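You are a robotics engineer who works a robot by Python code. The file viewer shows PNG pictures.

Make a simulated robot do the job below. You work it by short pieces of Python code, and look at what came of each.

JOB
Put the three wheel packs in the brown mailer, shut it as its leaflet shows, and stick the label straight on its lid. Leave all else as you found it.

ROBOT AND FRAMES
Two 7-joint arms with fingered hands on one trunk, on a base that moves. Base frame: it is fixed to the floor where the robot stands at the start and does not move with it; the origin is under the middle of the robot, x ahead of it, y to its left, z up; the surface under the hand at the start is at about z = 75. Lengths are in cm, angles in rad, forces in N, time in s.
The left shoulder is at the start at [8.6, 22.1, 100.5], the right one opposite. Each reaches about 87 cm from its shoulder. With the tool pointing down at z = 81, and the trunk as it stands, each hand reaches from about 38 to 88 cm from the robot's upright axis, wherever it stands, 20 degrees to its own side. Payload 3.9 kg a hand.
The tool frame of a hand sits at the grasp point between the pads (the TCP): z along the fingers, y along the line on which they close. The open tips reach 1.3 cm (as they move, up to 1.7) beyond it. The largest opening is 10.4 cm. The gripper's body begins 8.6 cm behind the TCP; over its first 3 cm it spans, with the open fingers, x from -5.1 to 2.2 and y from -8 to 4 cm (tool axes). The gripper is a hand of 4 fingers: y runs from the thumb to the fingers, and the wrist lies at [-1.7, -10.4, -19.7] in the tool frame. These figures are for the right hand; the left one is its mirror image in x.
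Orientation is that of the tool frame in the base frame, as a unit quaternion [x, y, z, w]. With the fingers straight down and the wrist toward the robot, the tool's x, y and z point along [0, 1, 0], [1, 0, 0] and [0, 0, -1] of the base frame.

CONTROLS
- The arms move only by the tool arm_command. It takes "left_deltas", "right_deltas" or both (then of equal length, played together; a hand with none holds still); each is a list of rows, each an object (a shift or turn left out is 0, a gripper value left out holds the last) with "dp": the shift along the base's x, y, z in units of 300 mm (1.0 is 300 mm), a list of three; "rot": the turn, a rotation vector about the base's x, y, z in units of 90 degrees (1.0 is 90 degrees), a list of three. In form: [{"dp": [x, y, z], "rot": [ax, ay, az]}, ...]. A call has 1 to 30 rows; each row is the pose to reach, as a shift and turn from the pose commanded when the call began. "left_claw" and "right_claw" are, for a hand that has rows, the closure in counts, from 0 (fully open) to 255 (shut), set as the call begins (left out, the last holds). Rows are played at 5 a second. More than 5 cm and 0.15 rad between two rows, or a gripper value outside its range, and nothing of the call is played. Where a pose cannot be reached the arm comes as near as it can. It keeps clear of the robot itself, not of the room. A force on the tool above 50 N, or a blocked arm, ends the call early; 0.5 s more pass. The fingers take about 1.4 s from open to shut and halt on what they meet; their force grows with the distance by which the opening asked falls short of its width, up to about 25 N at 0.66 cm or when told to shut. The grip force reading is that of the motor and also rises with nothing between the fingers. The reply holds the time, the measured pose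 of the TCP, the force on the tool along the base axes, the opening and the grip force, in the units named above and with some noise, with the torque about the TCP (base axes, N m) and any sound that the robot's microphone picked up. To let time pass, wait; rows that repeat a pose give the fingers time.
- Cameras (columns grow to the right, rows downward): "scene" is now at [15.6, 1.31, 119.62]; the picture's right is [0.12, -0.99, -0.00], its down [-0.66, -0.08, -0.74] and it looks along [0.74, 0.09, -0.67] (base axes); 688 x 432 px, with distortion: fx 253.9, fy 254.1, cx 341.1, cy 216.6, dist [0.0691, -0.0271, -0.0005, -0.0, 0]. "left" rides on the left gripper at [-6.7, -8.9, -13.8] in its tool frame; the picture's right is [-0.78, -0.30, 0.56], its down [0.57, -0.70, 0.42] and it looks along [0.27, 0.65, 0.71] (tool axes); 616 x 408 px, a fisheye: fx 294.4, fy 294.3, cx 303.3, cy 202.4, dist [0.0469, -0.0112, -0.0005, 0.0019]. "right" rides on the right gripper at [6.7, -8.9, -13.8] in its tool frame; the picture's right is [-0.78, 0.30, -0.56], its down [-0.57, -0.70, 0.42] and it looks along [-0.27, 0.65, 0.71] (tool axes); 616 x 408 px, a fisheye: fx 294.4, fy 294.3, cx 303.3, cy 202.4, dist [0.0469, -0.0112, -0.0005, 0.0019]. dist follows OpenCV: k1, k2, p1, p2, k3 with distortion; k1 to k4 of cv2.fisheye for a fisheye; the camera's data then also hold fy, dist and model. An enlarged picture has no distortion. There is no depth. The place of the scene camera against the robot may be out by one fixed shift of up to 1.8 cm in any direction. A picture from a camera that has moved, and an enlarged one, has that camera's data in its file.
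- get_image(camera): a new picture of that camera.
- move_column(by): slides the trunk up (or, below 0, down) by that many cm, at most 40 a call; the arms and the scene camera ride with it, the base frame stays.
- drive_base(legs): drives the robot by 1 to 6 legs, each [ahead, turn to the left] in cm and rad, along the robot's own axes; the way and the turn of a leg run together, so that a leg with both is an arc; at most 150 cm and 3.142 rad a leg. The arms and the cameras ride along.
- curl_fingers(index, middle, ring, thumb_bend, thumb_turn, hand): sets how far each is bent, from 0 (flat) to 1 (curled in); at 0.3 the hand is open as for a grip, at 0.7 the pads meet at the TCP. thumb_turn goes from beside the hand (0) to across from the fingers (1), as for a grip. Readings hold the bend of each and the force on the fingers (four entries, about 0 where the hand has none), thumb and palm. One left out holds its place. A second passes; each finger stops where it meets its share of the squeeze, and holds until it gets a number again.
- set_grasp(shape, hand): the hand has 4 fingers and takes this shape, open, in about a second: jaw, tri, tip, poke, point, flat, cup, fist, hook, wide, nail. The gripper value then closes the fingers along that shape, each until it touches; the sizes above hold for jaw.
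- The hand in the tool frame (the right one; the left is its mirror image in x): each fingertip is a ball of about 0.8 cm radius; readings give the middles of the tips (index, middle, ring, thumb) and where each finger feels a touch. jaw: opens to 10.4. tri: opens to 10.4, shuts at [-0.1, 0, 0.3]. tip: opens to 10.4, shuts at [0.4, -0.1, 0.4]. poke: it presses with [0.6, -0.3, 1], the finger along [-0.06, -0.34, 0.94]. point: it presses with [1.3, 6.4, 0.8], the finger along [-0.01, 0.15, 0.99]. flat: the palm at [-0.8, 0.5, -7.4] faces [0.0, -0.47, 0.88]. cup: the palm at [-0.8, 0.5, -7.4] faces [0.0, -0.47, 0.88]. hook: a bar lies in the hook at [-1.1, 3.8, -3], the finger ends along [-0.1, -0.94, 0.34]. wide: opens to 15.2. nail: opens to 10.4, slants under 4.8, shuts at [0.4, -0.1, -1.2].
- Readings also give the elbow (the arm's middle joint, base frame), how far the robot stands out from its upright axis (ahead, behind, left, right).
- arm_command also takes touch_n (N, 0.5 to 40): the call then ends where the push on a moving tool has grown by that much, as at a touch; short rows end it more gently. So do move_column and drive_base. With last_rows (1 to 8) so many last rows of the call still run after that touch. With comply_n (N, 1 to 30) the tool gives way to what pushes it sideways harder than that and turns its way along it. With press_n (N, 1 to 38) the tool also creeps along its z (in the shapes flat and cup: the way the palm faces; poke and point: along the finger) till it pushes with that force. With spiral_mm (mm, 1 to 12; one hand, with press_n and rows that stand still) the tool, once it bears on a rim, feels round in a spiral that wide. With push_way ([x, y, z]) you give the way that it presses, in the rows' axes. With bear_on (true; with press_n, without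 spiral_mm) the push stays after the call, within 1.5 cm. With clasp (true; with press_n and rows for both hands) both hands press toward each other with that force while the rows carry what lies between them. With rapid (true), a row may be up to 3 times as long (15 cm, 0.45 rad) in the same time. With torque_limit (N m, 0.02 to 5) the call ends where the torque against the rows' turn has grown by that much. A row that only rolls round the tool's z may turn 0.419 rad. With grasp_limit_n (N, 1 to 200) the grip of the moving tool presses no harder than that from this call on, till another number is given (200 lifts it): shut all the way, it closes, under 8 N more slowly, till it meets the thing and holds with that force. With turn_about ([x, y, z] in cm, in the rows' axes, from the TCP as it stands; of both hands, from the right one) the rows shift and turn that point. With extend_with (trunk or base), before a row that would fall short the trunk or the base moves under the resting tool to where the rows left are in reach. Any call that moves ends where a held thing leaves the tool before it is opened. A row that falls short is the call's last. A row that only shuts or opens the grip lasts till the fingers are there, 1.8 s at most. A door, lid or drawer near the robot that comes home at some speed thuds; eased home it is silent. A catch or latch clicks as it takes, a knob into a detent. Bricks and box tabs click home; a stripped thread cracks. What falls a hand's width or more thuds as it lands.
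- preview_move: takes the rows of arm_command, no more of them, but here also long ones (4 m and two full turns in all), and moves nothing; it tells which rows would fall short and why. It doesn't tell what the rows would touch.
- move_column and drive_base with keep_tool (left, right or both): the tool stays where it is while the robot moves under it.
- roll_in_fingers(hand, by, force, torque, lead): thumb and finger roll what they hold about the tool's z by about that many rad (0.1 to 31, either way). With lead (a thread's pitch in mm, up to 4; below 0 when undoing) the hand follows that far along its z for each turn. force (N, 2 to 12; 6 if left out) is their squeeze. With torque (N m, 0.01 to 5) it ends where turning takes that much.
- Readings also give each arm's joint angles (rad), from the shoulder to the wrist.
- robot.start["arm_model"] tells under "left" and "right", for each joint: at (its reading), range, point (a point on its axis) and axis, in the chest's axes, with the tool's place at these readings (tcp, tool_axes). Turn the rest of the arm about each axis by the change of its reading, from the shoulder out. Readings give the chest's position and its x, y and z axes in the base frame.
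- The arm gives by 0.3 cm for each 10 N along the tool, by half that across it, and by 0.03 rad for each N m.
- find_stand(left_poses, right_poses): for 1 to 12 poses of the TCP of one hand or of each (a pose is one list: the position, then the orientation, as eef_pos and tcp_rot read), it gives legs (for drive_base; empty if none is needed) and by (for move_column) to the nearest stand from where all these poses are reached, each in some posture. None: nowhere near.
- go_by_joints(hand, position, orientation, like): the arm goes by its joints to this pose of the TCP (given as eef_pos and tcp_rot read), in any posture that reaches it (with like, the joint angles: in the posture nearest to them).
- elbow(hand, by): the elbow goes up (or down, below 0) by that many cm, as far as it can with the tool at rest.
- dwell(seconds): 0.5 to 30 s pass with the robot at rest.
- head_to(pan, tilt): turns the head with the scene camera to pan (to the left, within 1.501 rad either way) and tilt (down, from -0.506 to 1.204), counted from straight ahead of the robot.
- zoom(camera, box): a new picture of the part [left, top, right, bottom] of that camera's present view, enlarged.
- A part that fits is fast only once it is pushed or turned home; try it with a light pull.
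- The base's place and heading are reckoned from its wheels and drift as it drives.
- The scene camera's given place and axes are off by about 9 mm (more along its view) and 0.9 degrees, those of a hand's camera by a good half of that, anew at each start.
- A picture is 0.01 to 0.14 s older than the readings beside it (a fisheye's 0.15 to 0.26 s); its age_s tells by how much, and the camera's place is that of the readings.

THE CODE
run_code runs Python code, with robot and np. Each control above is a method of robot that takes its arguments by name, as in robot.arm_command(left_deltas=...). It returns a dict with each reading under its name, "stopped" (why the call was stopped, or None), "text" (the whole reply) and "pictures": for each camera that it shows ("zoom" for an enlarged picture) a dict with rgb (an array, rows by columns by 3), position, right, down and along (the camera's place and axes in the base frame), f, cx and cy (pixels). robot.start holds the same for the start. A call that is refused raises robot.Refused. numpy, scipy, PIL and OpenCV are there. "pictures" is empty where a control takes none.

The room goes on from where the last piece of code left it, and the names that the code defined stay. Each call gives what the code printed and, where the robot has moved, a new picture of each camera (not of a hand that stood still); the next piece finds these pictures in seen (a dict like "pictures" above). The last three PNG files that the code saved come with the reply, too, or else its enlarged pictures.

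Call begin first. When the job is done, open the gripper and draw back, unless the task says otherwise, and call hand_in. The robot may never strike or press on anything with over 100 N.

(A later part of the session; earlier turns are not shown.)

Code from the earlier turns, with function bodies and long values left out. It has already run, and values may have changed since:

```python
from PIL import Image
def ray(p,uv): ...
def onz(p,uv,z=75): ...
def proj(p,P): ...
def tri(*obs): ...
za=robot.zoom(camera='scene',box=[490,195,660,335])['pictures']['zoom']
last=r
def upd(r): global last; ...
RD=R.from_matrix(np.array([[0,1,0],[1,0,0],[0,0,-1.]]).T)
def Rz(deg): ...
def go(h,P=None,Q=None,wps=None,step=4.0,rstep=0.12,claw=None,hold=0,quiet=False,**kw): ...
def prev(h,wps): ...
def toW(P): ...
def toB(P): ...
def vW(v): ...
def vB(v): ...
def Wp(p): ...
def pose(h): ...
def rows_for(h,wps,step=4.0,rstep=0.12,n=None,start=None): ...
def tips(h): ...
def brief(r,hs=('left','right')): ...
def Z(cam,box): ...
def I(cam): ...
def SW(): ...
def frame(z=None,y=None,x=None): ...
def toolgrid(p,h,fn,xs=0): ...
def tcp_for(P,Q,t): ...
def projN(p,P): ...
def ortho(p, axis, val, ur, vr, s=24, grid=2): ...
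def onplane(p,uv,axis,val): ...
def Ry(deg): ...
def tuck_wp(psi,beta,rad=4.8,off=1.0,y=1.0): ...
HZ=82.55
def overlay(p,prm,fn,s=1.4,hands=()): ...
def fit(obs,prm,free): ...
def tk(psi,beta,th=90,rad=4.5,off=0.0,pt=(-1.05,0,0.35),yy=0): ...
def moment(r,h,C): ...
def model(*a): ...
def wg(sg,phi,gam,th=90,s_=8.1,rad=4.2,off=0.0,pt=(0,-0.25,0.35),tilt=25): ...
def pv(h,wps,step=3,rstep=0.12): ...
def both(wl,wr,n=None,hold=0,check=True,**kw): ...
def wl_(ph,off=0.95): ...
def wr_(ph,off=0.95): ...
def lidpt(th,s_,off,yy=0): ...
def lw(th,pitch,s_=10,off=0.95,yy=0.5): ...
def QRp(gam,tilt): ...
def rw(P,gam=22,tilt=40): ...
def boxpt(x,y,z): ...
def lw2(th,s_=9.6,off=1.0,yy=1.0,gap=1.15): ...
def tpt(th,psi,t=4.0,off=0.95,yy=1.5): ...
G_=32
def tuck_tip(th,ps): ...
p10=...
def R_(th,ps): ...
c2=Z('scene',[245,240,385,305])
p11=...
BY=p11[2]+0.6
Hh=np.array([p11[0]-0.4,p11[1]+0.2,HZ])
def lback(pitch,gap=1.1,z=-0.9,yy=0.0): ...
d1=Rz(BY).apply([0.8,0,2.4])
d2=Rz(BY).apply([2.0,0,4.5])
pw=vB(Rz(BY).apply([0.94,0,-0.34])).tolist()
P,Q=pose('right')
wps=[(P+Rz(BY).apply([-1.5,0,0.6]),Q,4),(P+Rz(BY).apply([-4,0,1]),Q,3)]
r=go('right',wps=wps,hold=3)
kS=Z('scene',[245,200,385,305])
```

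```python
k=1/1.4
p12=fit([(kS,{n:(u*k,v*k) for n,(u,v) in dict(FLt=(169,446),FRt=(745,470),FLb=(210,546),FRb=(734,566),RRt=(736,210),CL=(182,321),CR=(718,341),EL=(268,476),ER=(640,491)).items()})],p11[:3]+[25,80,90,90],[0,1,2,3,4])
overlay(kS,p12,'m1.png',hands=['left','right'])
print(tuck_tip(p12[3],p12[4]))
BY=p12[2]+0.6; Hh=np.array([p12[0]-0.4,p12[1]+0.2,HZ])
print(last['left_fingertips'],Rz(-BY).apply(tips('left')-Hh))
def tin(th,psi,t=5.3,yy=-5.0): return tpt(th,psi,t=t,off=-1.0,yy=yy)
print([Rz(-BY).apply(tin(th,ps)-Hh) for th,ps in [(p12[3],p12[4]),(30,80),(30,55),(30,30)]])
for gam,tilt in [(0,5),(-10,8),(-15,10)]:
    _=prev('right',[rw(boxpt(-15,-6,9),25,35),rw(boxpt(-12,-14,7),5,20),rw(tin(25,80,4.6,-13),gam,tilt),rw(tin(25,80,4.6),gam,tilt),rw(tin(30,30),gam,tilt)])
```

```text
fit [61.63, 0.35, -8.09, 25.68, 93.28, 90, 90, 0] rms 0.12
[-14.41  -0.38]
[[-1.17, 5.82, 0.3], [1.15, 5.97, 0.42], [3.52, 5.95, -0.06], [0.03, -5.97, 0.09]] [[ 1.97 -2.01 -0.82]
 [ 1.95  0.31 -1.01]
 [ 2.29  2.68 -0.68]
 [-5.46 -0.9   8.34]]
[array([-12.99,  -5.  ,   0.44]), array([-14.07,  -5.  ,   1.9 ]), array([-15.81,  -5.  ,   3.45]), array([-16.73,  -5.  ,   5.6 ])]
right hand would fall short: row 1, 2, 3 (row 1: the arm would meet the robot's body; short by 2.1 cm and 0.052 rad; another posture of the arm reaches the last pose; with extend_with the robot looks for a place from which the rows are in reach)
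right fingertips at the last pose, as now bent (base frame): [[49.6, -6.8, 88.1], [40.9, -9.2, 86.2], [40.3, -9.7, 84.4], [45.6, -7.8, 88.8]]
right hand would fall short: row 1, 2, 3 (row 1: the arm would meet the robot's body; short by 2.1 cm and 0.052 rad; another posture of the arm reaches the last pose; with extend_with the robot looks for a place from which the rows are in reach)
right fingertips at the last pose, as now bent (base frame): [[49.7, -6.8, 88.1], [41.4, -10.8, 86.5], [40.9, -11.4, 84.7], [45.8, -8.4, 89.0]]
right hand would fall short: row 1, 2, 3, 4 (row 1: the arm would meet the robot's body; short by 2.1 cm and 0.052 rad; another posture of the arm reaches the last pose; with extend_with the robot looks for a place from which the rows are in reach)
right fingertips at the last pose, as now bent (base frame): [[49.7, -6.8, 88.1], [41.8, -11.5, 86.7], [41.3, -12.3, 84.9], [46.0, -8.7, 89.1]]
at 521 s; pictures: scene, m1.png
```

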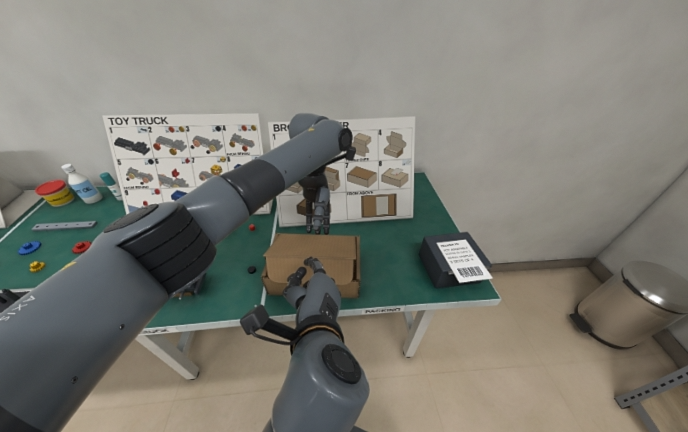

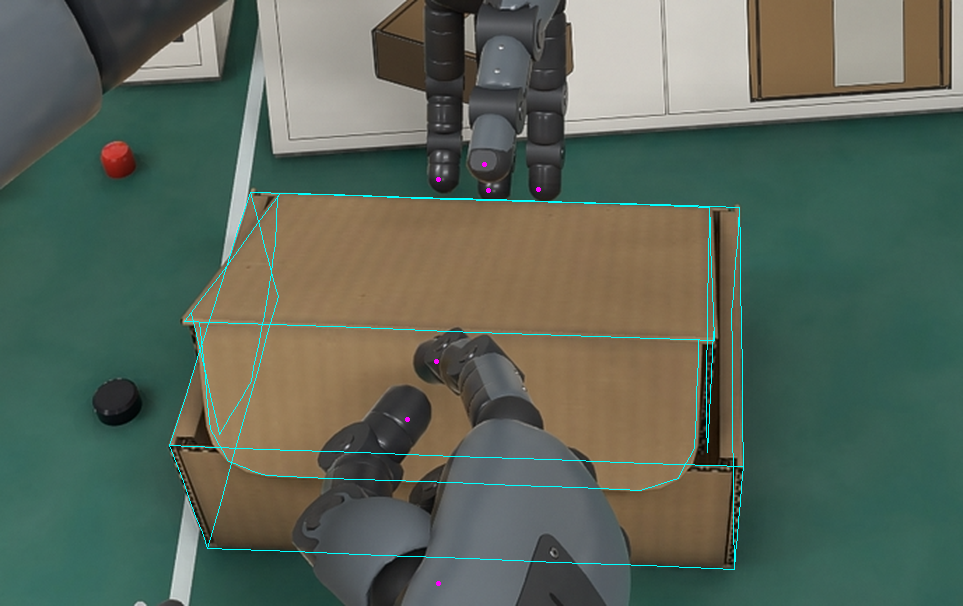

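```python
P,Q=pose('left')
wps=[(P+[1,0,5],Q),(P+[1,4,14],Rz(BY)*Ry(25)*RD),((58,24,102),RD)]
assert pv('left',wps)
r=go('left',wps=wps,step=3,hold=1)
r=upd(robot.drive_base(legs=[[-6,0]])); brief(r); print(r['robot x, y, heading'],toW([*r['robot x, y, heading'][:2],0]))
wps=[rw((48,-8,91),22,35),rw((52,-20,92),5,25)]
pv('right',wps)
kS=Z('scene',[250,190,390,295])
```

```text
13 every row is in reach
left posW [ 58.    24.06 102.12] F [-0.32  0.01 -0.6 ] w 10.14 gf 0.0 ff [0.1, 0.0, 0.0, 0.0, 0.0, 0.0]
  >> None ["left joints allow a turn about the tool's z of: [3.491, -2.618]"]
left posW [ 51.71  23.98 102.18] F [-0.84  0.37  0.2 ] w 10.14 gf 0.0 ff [0.0, 0.1, 0.0, 0.1, 0.0, 0.1]
right posW [34.96  5.5  89.94] F [-1.21 -0.16  0.1 ] w 9.6 gf 0.1 ff [0.0, 0.0, 0.0, 0.0, 0.0, 0.0]
[2.48, 9.46, -0.299] [-5.83 -0.37  0.  ]
10 every row is in reach
at 525 s; pictures: scene, right, left, 476_zoom.png
```

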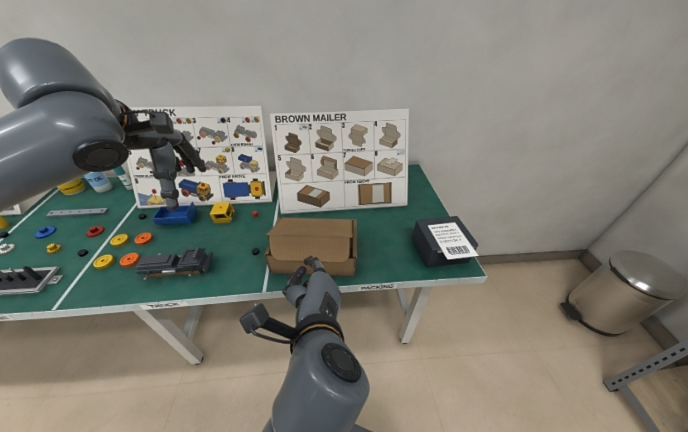

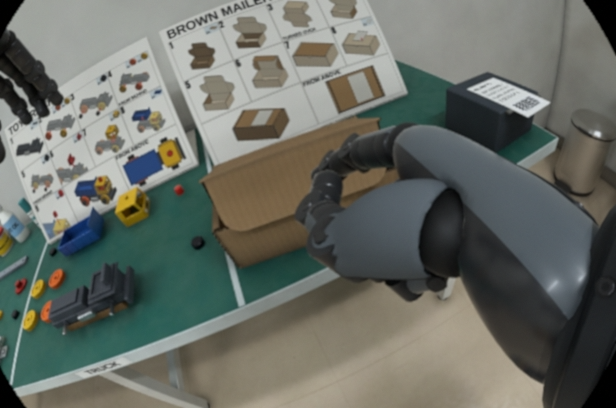

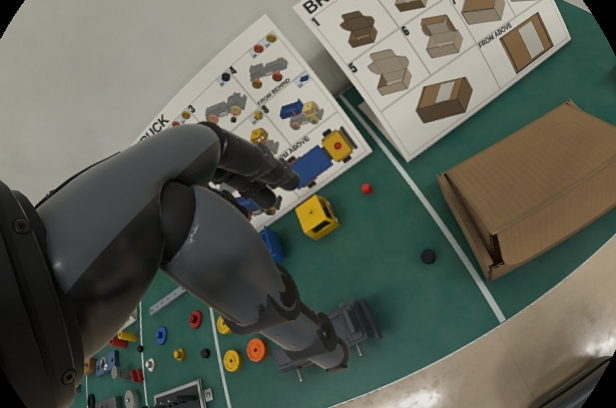

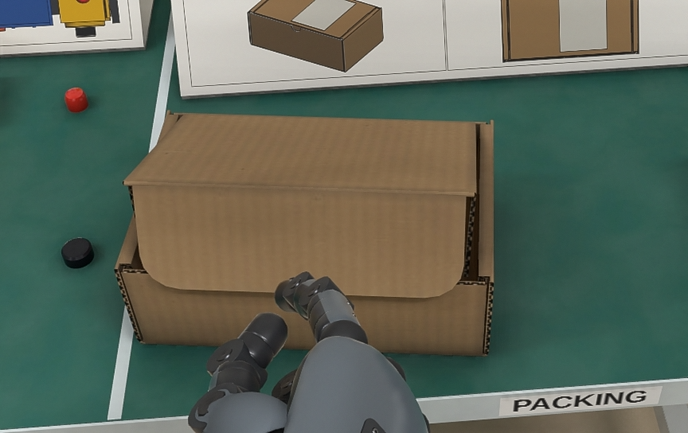

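```python
p13=fit([(kS,dict(FLt=(114,267),FRt=(493,281),FLb=(138,343),FRb=(489,355),RRt=(493,121),RLt=(167,112),CL=(124,182),CR=(475,195),EL=(178,288),ER=(425,297)))],p12,[0,1,2,3,4])
zaW=Wp(za)
print('holder top',[onz(zaW,uv,83.2) for uv in [(262,123),(322,262),(489,169),(572,322)]],'bottom',[onz(zaW,uv,75) for uv in [(210,198),(237,322),(472,390)]])
print('label',[onz(zaW,uv,83.3) for uv in [(314,156),(466,191),(553,363),(367,315)]])
print(last['right_joint angles'],toW(last['right_elbow']))
kL=Z('left',[420,140,570,290])
```

```text
fit [61.78, 0.27, -8.24, 25.41, 92.7, 90, 90, 0] rms 0.06
holder top [array([ 57.57, -26.29,  83.2 ]), array([ 47.05, -27.9 ,  83.2 ]), array([ 58.7 , -38.07,  83.2 ]), array([ 47.99, -38.67,  83.2 ])] bottom [array([ 58.6 , -26.99,  75.  ]), array([ 48.38, -27.7 ,  75.  ]), array([ 48.95, -39.52,  75.  ])]
label [array([ 55.55, -28.73,  83.3 ]), array([ 55.97, -36.25,  83.3 ]), array([ 44.76, -36.91,  83.3 ]), array([ 44.18, -29.35,  83.3 ])]
[0.059, 0.23, -1.155, 2.281, -0.73, -1.52, 2.021] [  3.98 -26.35  83.09]
at 525 s; pictures: 478_zoom.png
```

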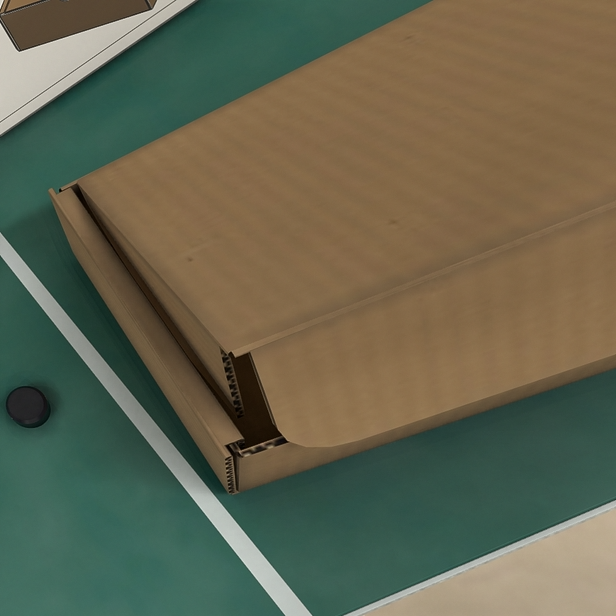

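```python
BY=p13[2]+0.6; Hh=np.array([p13[0]-0.4,p13[1]+0.2,HZ])
wps=[rw((46,-8,92),22,35),rw((50,-17,91),5,22)]
assert pv('right',wps)
r=go('right',wps=wps,step=3,hold=1)
r=upd(robot.elbow(hand='right',by=10)); print(toW(r['right_elbow']),r['right_joint angles'])
GA,TI=-3,12
wpsR=[rw(boxpt(-11.8,-14,4),GA,TI),rw(boxpt(-11.8,-12.5,2.1),GA,TI)]
pv('right',wpsR+[rw(boxpt(-11.8,-7.4,1.8),GA,TI),rw(tin(30,60,4.6,-7.4),GA,TI),rw(tin(30,35,4.6,-7.4),GA,TI)])
thL=np.array(last['left_fingertips'][3])
wl=lw(30,25,11,1.0,-5.5)
wpsL=[((60,8,99),Rz(BY)*Ry(10)*RD),(wl[0]+[0,0,5],wl[1]),wl]
assert pv('left',wpsL)
r=go('left',wps=wpsL,step=3,hold=1); print(Rz(-BY).apply(tips('left')-Hh))
r=go('right',wps=wpsR,step=2,hold=1); print(Rz(-BY).apply(tips('right')-Hh),toW(r['right_elbow']))
kS=Z('scene',[260,190,400,295]); overlay(kS,p13,'m1.png',hands=['left','right'])
kR=Z('right',[180,80,420,320]); overlay(kR,[Hh[0],Hh[1],BY]+p13[3:],'m2.png',hands=['right'])
```

```text
9 every row is in reach
right posW [ 43.79 -16.08  89.78] F [ 0.12 -0.38 -0.3 ] w 9.6 gf 0.1 ff [0.0, 0.1, 0.0, 0.0, 0.0, 0.0]
  >> None ["right joints allow a turn about the tool's z of: [2.967, -5.934]"]
[  0.31 -49.75 101.18] [-0.182, 1.262, -0.422, 2.253, 0.213, -0.101, 2.082]
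9 every row is in reach
14 every row is in reach
left posW [57.2  -4.47 86.58] F [-0.57  0.14 -0.1 ] w 10.14 gf 0.1 ff [0.0, 0.0, 0.1, 0.0, 0.0, 0.1]
  >> None ["left joints allow a turn about the tool's z of: [1.047, -0.873]"]
[[ 1.75 -6.68  1.26]
 [ 1.76 -4.31  1.14]
 [ 1.94 -1.94  1.59]
 [-8.94 -5.43  6.46]]
right posW [ 41.94 -10.28  83.27] F [-0.47  0.17  0.8 ] w 9.6 gf 0.1 ff [0.0, 0.0, 0.0, 0.0, 0.1, 0.0]
  >> None ["right joints allow a turn about the tool's z of: [3.142, -6.109]"]
[[-11.54 -12.7    2.08]
 [-18.26 -19.04   0.76]
 [-18.55 -19.86  -0.98]
 [-14.75 -15.37   3.01]] [  0.47 -46.24  94.59]
at 534 s; pictures: scene, right, left, m1.png, m2.png
```

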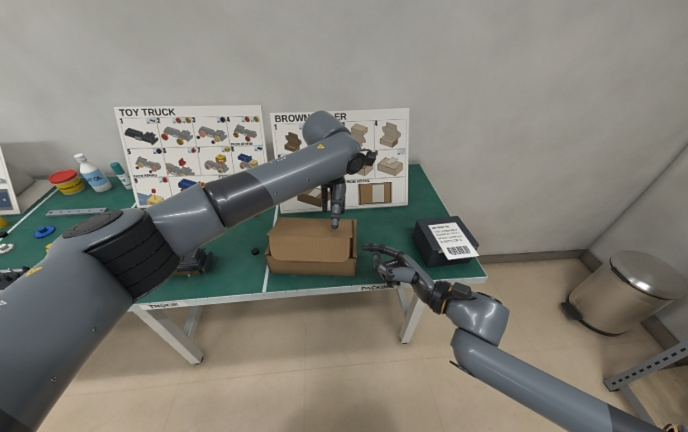

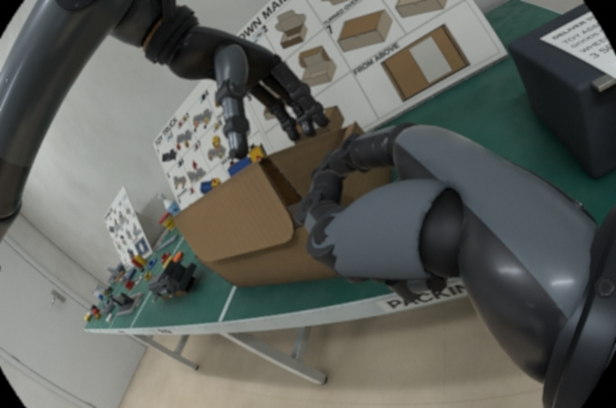

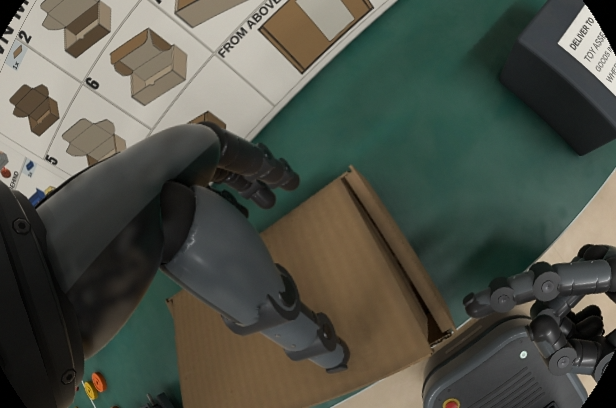

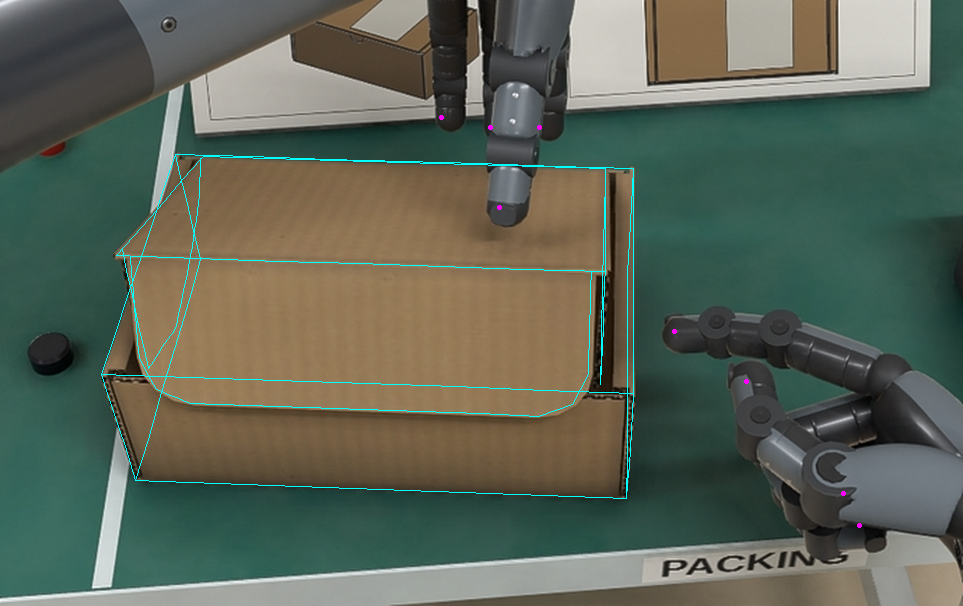

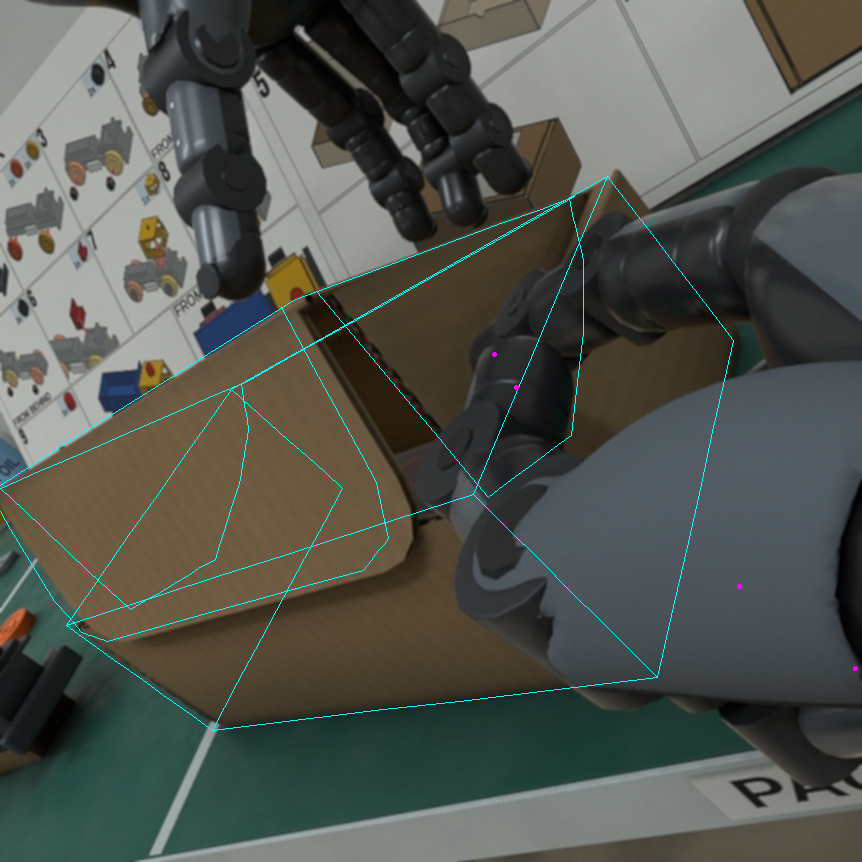

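```python
r=go('right',wps=[rw(boxpt(-11.7,-7.2,1.9),GA,TI)],step=0.8,touch_n=2); print(Rz(-BY).apply(tips('right')[0]-Hh))
assert not r['stopped']
for seg in ([(28,90),(30,78),(30,66)],[(30,54),(30,42),(30,32)]):
    r=go('right',wps=[(*rw(tin(th,ps,4.4,-7.2),GA,TI),3) for th,ps in seg],hold=2); print(Rz(-BY).apply(tips('right')[0]-Hh),r['left_finger forces'],r.get('right_touch'))
    if r['right_finger forces'][0]>6: break
kS=Z('scene',[260,190,400,295]); overlay(kS,p13[:3]+[30,32,90,90],'m1.png',hands=['left','right'])
```

```text
right posW [42.29 -4.88 83.18] F [-0.49  0.58  0.1 ] w 9.6 gf 0.0 ff [0.3, 0.0, 0.0, 0.0, 0.0, 0.0]
  >> None ["right joints allow a turn about the tool's z of: [3.142, -5.76]"]
[-11.94  -7.38   1.91]
right posW [39.9  -4.7  84.46] F [0.05 0.85 0.2 ] w 9.6 gf 0.0 ff [0.0, 0.0, 0.0, 0.0, 0.1, 0.0]
  >> None ["right joints allow a turn about the tool's z of: [3.142, -6.283]"]
[-14.34  -7.49   3.2 ] [0.0, 0.1, 0.0, 0.0, 0.0, 0.0] None
right posW [38.34 -4.12 86.59] F [0.42 0.34 0.2 ] w 9.6 gf 0.0 ff [0.0, 0.0, 0.0, 0.1, 0.0, 0.0]
  >> None ["right joints allow a turn about the tool's z of: [2.967, -6.283]"]
[-15.96  -7.13   5.32] [0.1, 0.1, 0.0, 0.0, 0.0, 0.0] None
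at 541 s; pictures: scene, right, m1.png
```

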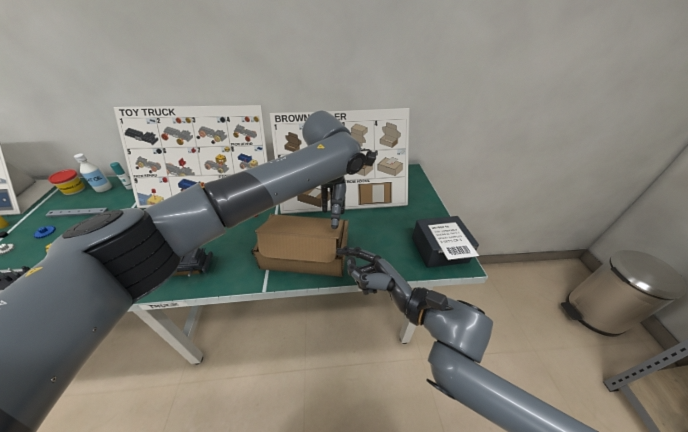

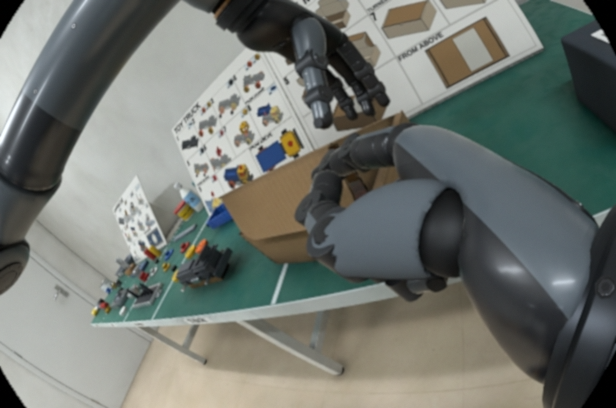

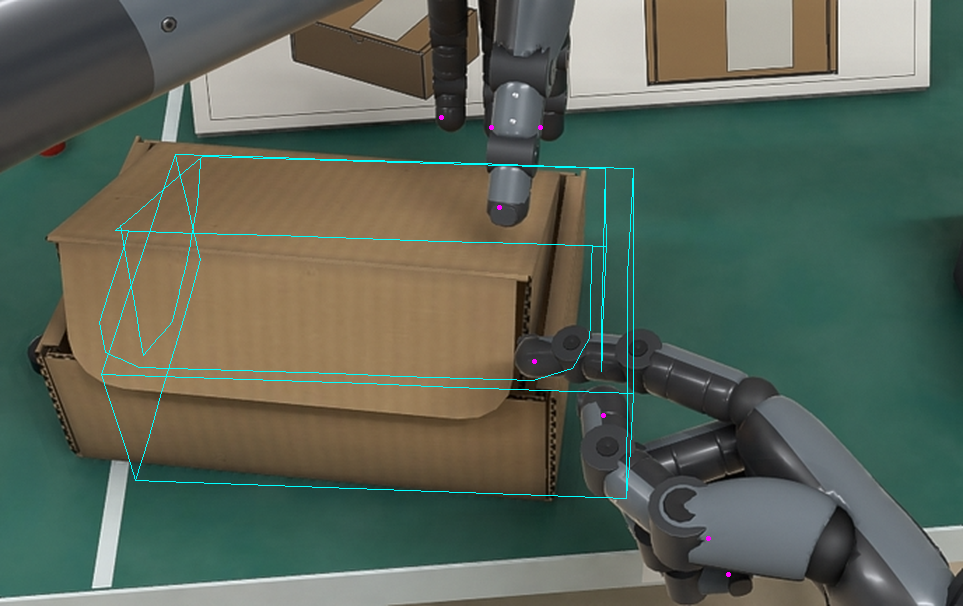

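```python
P,Q=pose('right')
wps=[(P+[0.5,-4,1],Q),(P+[5,-6,4],Q)]
assert pv('right',wps)
r=go('right',wps=wps,step=2,hold=1)
kS=Z('scene',[240,190,380,295]); kR=Z('right',[150,130,370,350]); kL=Z('left',[300,130,500,330])
```

```text
4 every row is in reach
right posW [ 43.45 -10.18  90.72] F [0.38 0.12 0.7 ] w 9.6 gf 0.1 ff [0.0, 0.0, 0.0, 0.0, 0.1, 0.0]
  >> None ["right joints allow a turn about the tool's z of: [2.967, -6.283]"]
at 543 s; pictures: scene, right, 496_zoom.png, 497_zoom.png, 498_zoom.png
```

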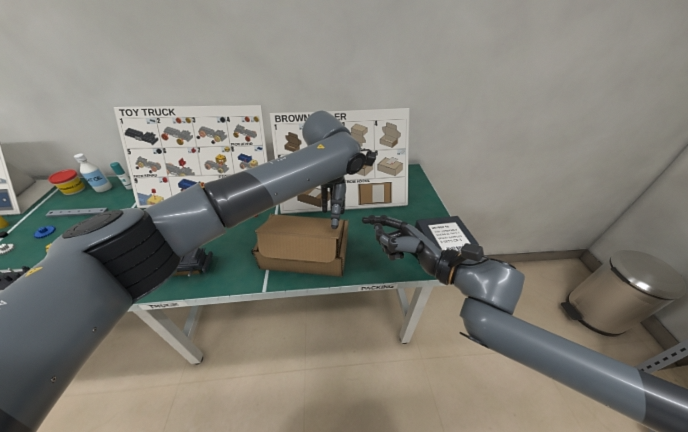

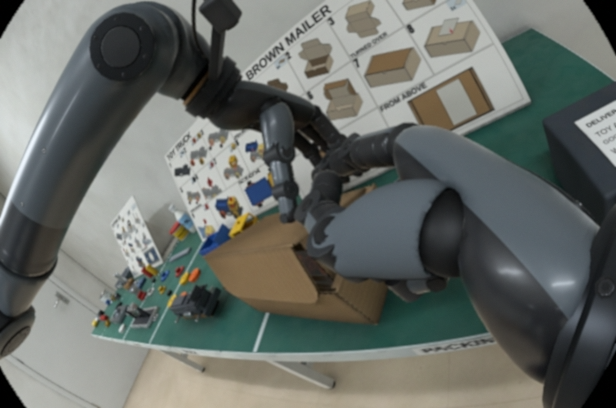

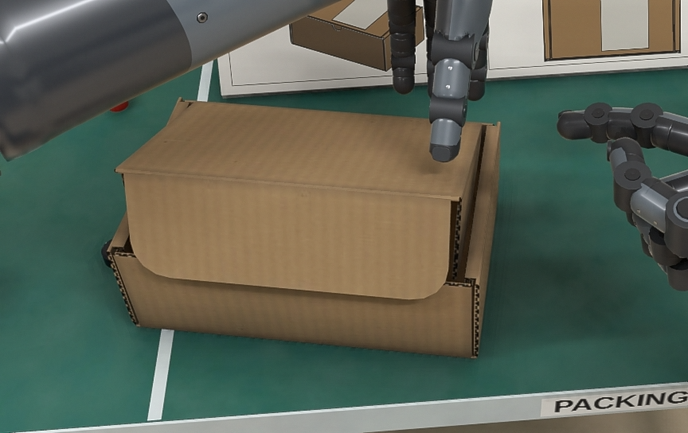

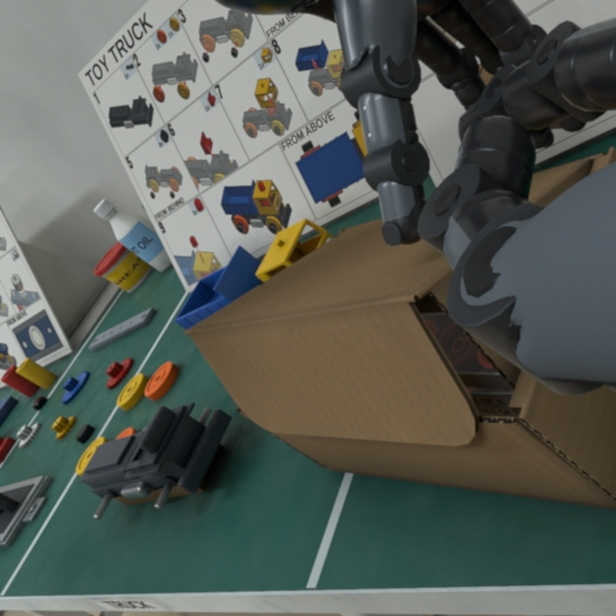

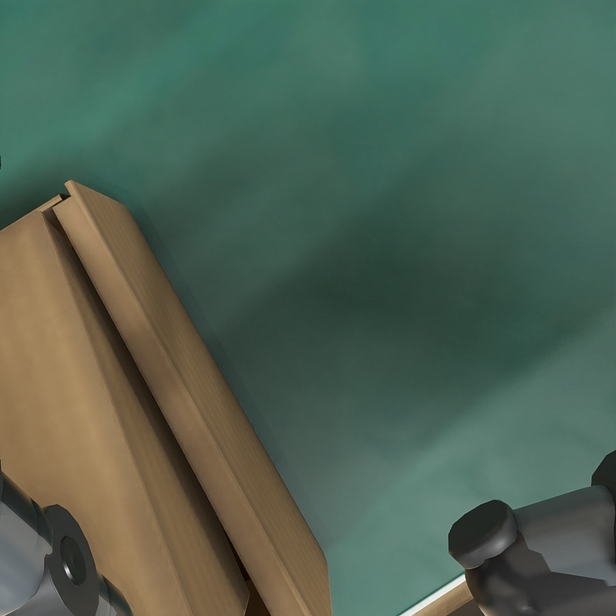

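```python
oS=(kS,dict(FLt=(107,250),FRt=(479,287),FLb=(134,324),FRb=(477,358),RRt=(500,123),RLt=(179,99),CL=(116,169),CR=(461,198),EL=(168,276),ER=(413,299)))
p14=fit([oS],p13,[0,1,2,3,4])
oL=(kL,dict(RRt=(70,181),RRb=(125,206),FRb=(326,563),CR=(249,592)))
pl=fit([oL],p14,[0,1,2,3])
oR=(kR,dict(CL=(187,332),CR=(415,297),FRt=(520,421),FLb=(326,468),ER=(450,446)))
pr=fit([oR],p14,[0,1,2,3,4])
overlay(kS,p14,'m1.png',hands=['left','right']); overlay(kR,pr,'m2.png',hands=['left','right']); overlay(kL,pl,'m3.png',hands=['left','right'])
print(tuck_tip(p14[3],p14[4]))
```

```text
fit [62.48, 2.42, -12.2, 24.8, 92.52, 90, 90, 0] rms 0.12
fit [62.97, 2.7, -13.55, -15.51, 92.52, 90, 90, 0] rms 0.24
fit [61.97, 2.44, -12.04, 24.53, 93.31, 90, 90, 0] rms 0.12
[-14.48  -0.57]
at 543 s; pictures: m1.png, m2.png, m3.png
```

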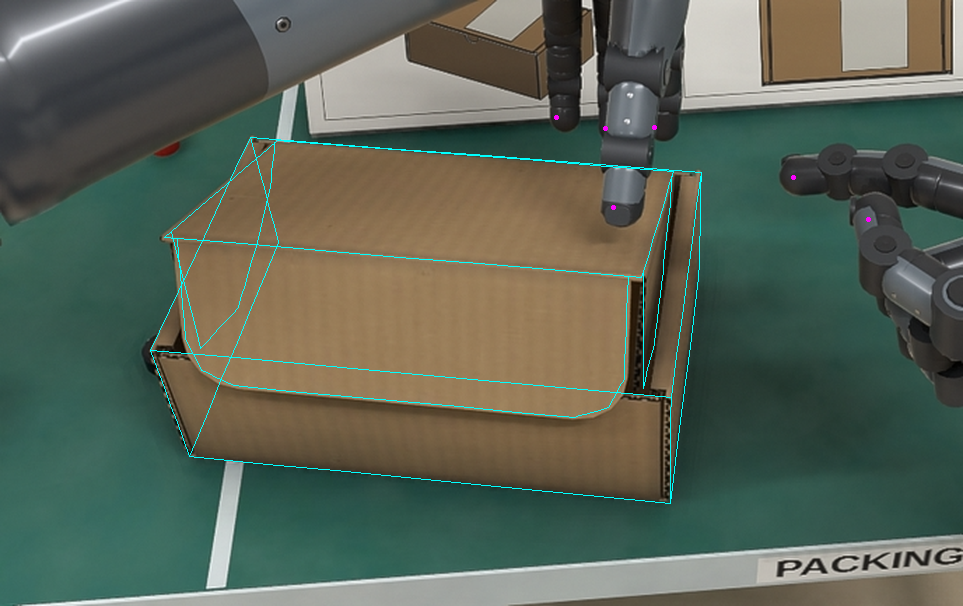

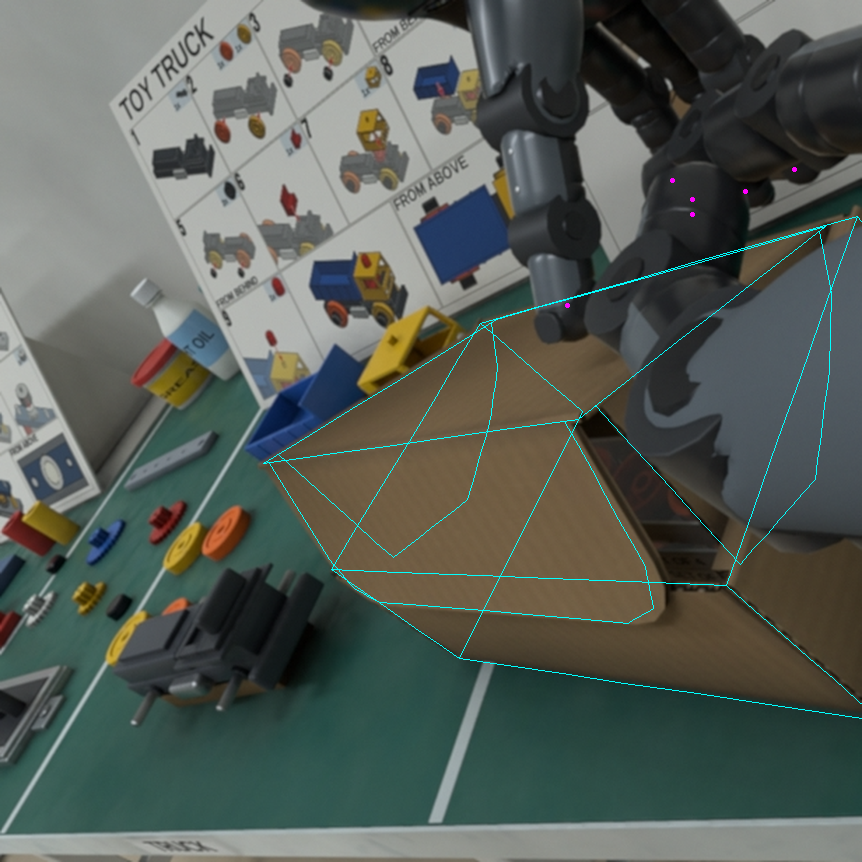

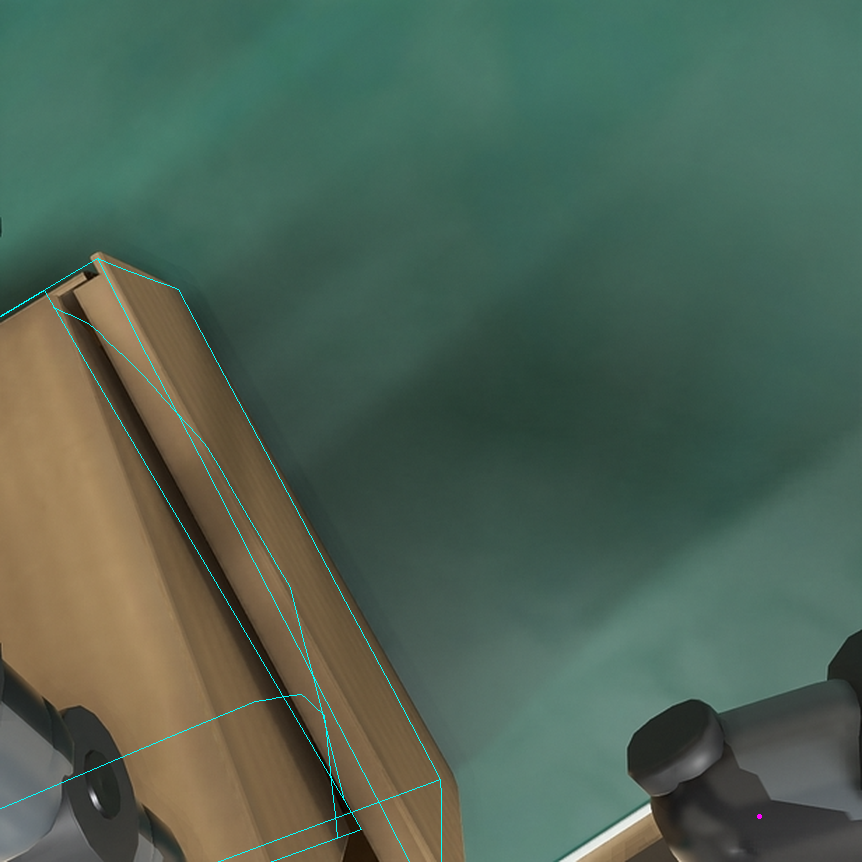

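```python
BY=-11.8; Hh=np.array([62.1,2.55,HZ])
wl=lw(30,25,11,1.0,-5.5)
r=go('left',wps=[wl],step=2,hold=1)
wpsR=[rw(boxpt(-10.9,-14,4),GA,TI),rw(boxpt(-10.9,-12,2.0),GA,TI)]
assert pv('right',wpsR)
r=go('right',wps=wpsR,step=2,hold=2)
r=go('right',wps=[rw(boxpt(-10.9,-9.4,1.8),GA,TI)],step=0.7,hold=2); print(Rz(-BY).apply(tips('right')-Hh))
kS=Z('scene',[290,205,380,285]); overlay(kS,p14,'m1.png',hands=['left','right'])
kR=Z('right',[240,110,400,270]); Image.fromarray(kR['rgb']).save('m2.png')
```

```text
left posW [57.33 -2.07 86.5 ] F [-0.52 -0.37  0.1 ] w 10.14 gf 0.1 ff [0.0, 0.1, 0.0, 0.1, 0.0, 0.0]
  >> None ["left joints allow a turn about the tool's z of: [1.047, -1.047]"]
3 every row is in reach
right posW [42.69 -6.21 83.16] F [0.33 0.62 0.5 ] w 9.6 gf 0.1 ff [0.1, 0.0, 0.0, 0.0, 0.0, 0.0]
  >> None ["right joints allow a turn about the tool's z of: [3.142, -6.283]"]
right posW [43.18 -3.62 82.91] F [ 0.38  0.12 -0.2 ] w 0.0 gf 0.1 ff [0.3, 0.1, 0.1, 0.0, 0.0, 0.0]
  >> None ["right joints allow a turn about the tool's z of: [3.142, -6.283]"]
[[-11.13  -9.32   1.69]
 [-17.63 -15.72   0.41]
 [-17.94 -16.55  -1.32]
 [-14.14 -12.02   2.62]]
at 547 s; pictures: scene, right, left, m1.png, m2.png
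```

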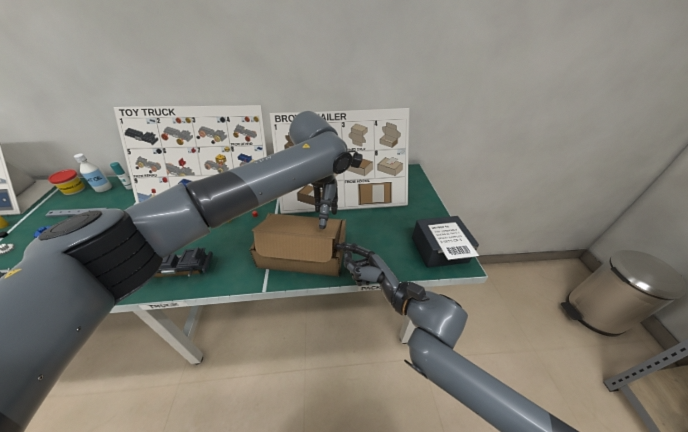

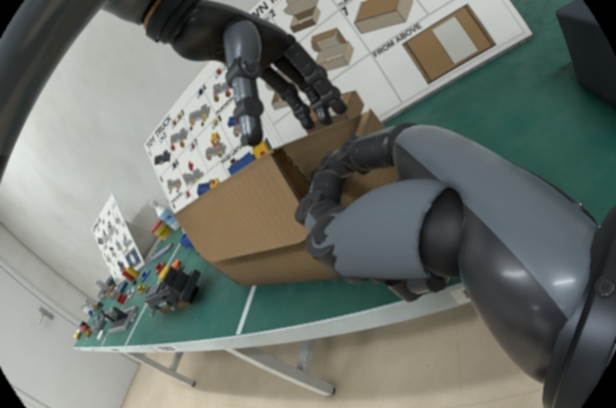

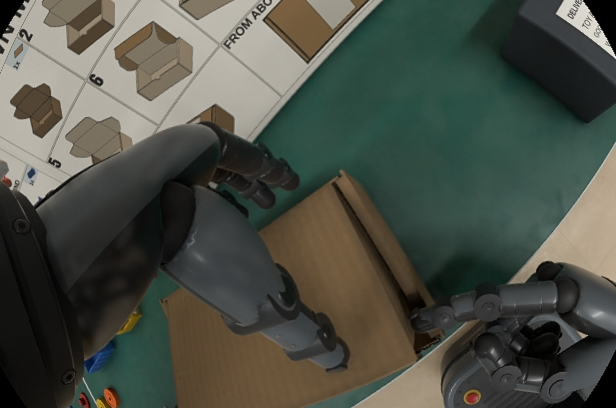

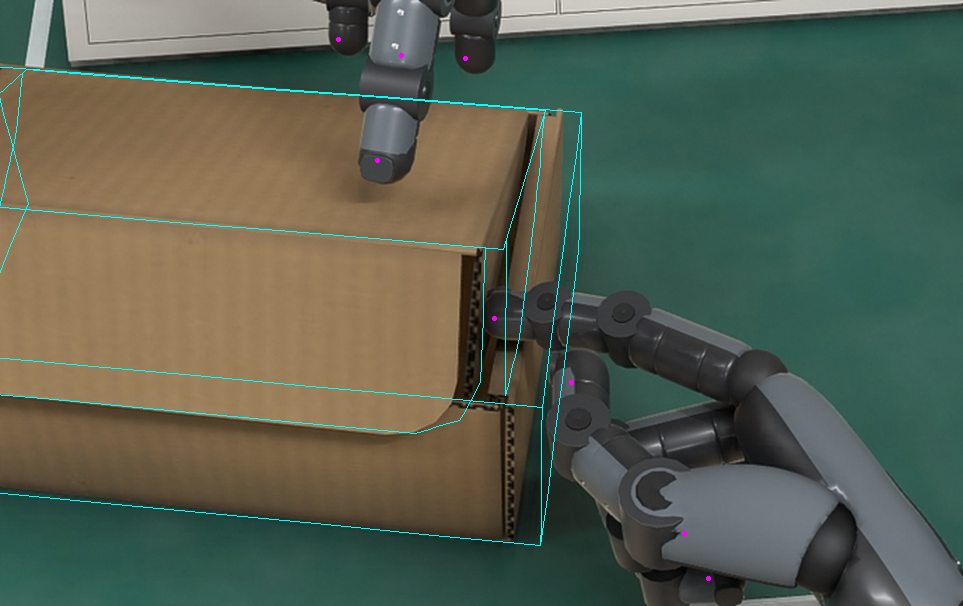

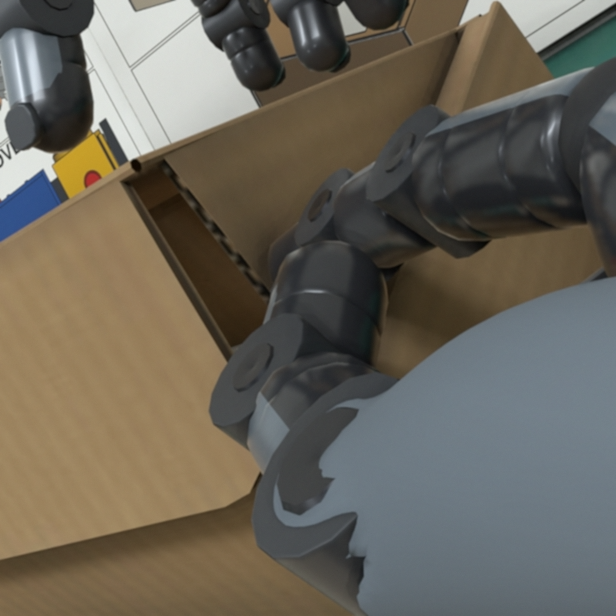

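```python
wps=[rw(boxpt(-10.9,-14,2.5),GA,TI),rw(boxpt(-10,-17,6),0,25)]
assert pv('right',wps)
r=go('right',wps=wps,step=2,hold=1)
P,Q=pose('left')
wps=[(P+[0,2,8],Q),((55,22,98),RD)]
assert pv('left',wps)
r=go('left',wps=wps,step=3,hold=1)
r=upd(robot.set_grasp(shape='point',hand='left')); r=upd(robot.dwell(seconds=1)); print(r['left_fingertips'],r['right_fingertips'])
kS=Z('scene',[240,190,380,295]); kL=Z('left',[400,130,600,330])
```

```text
4 every row is in reach
right posW [ 42.57 -11.32  87.31] F [-0.35  0.1   0.3 ] w 0.0 gf 0.2 ff [0.0, 0.0, 0.1, 0.1, 0.0, 0.1]
  >> None ["right joints allow a turn about the tool's z of: [2.793, -6.283]"]
11 every row is in reach
left posW [55.1  21.66 98.11] F [ 0.99 -0.85 -0.8 ] w 10.14 gf 0.0 ff [0.0, 0.1, 0.0, 0.0, 0.0, 0.0]
  >> None ["left joints allow a turn about the tool's z of: [2.793, -2.618]"]
[[-1.33, 6.32, -0.02], [1.1, -0.66, -5.57], [3.01, -1.07, -6.13], [-1.95, 2.98, -2.54]] [[1.31, 6.27, -0.06], [-1.13, -0.69, -5.67], [-2.99, -1.04, -6.11], [1.75, 3.0, -2.69]]
at 554 s; pictures: scene, right, left, 513_zoom.png, 514_zoom.png
```

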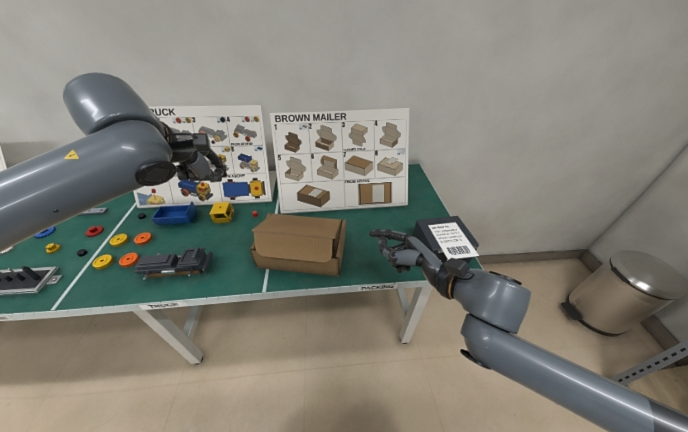

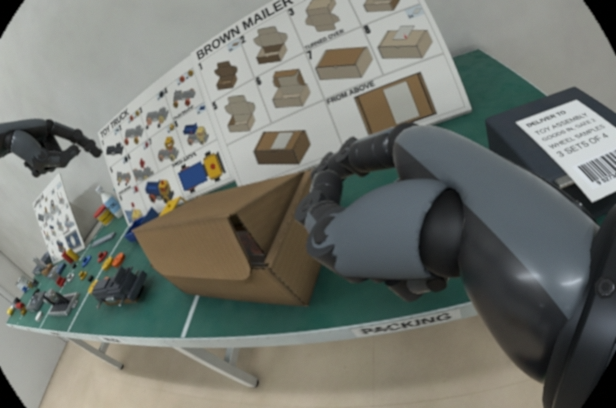

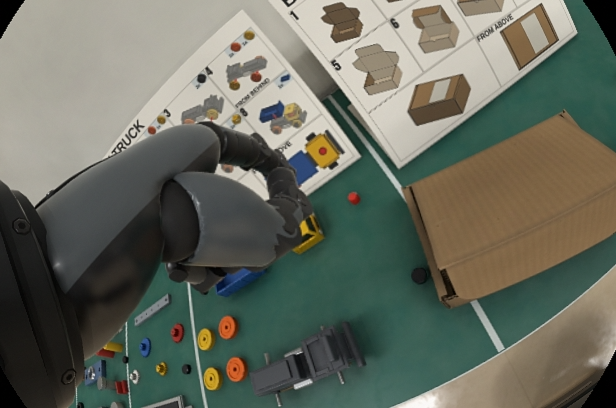

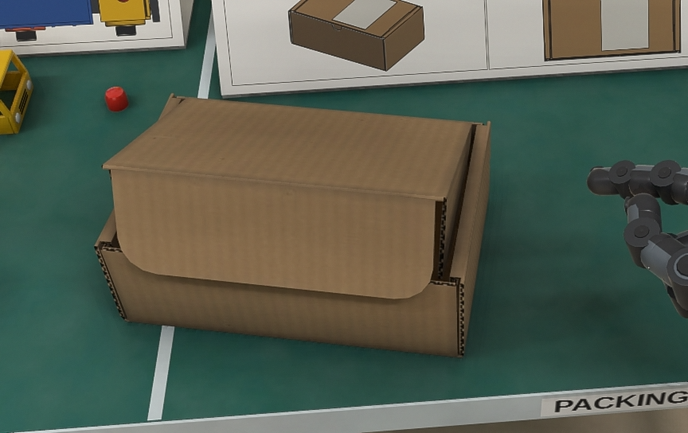

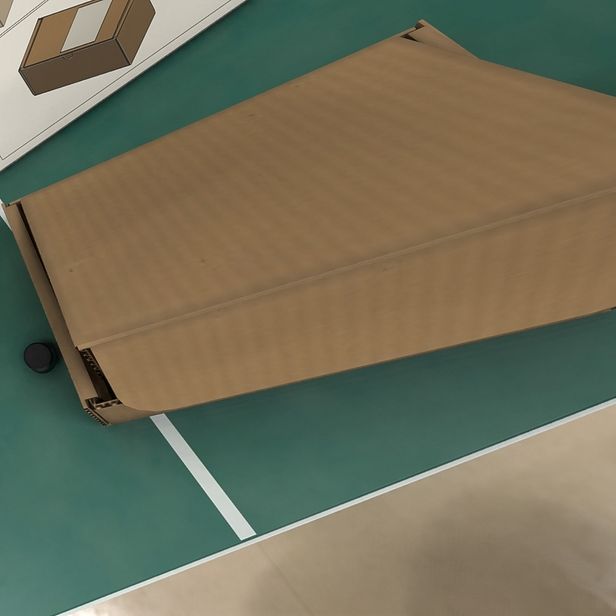

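```python
print('black cap',onz(kL,(38,357),76),'red',onz(kS,(116,95),76.5))
p15=fit([(kS,dict(FLt=(93,246),FRt=(464,285),FLb=(122,320),FRb=(464,356),RRt=(490,123),RLt=(170,96),CL=(104,166),CR=(448,197),EL=(157,273),ER=(400,298)))],p14,[0,1,2,3,4])
BY=p15[2]+0.5; Hh=np.array([p15[0]-0.4,p15[1]+0.15,HZ])
tL=np.array(last['left_fingertips'][0]); tR=np.array(last['right_fingertips'][0])
def Qside(sg,gam,tilt):
    tt=np.radians(tilt); return Rz(sg*gam)*frame(z=(0,-sg*np.cos(tt),-np.sin(tt)),y=(1,0,0))
def clasp(sg,th,yy,s_=10.2,t=1.7,gam=5,tilt=33):
    Q=Qside(sg,gam,tilt); return (tcp_for(lidpt(th,s_,-t,sg*yy),Q,tL if sg>0 else tR),Q)
TH0=p15[3]
a=clasp(1,TH0,11.7); b=clasp(-1,TH0,11.7)
r=both([(a[0]+[0,4,6],a[1]),a],[(b[0]+[0,-3,2],b[1]),b],hold=2)
print(Rz(-BY).apply(tips('left')[0]-Hh),Rz(-BY).apply(tips('right')[0]-Hh))
kS=Z('scene',[230,180,390,300]); overlay(kS,p15,'m1.png',hands=['left','right'])
```

```text
black cap [57.45 18.21 76.  ] red [72.6 20.  76.5]
fit [62.73, 3.09, -12.71, 24.5, 93.01, 90, 90, 0] rms 0.15
left posW [48.59 17.03 84.02] F [ 0.12 -0.07 -0.9 ] w 9.59 gf 0.1 ff [0.1, 0.0, 0.1, 0.0, 0.0, 0.0]
right posW [43.78 -6.29 84.15] F [0. 0. 0.] w 0.0 gf 0.1 ff [0.1, 0.1, 0.1, 0.1, 0.0, 0.0]
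  >> None ["left joints allow a turn about the tool's z of: [0.0, -2.443]", "right joints allow a turn about the tool's z of: [1.92, -6.283]"]
[-10.09  11.75   2.59] [ -9.98 -11.77   2.7 ]
at 557 s; pictures: scene, right, left, m1.png
```

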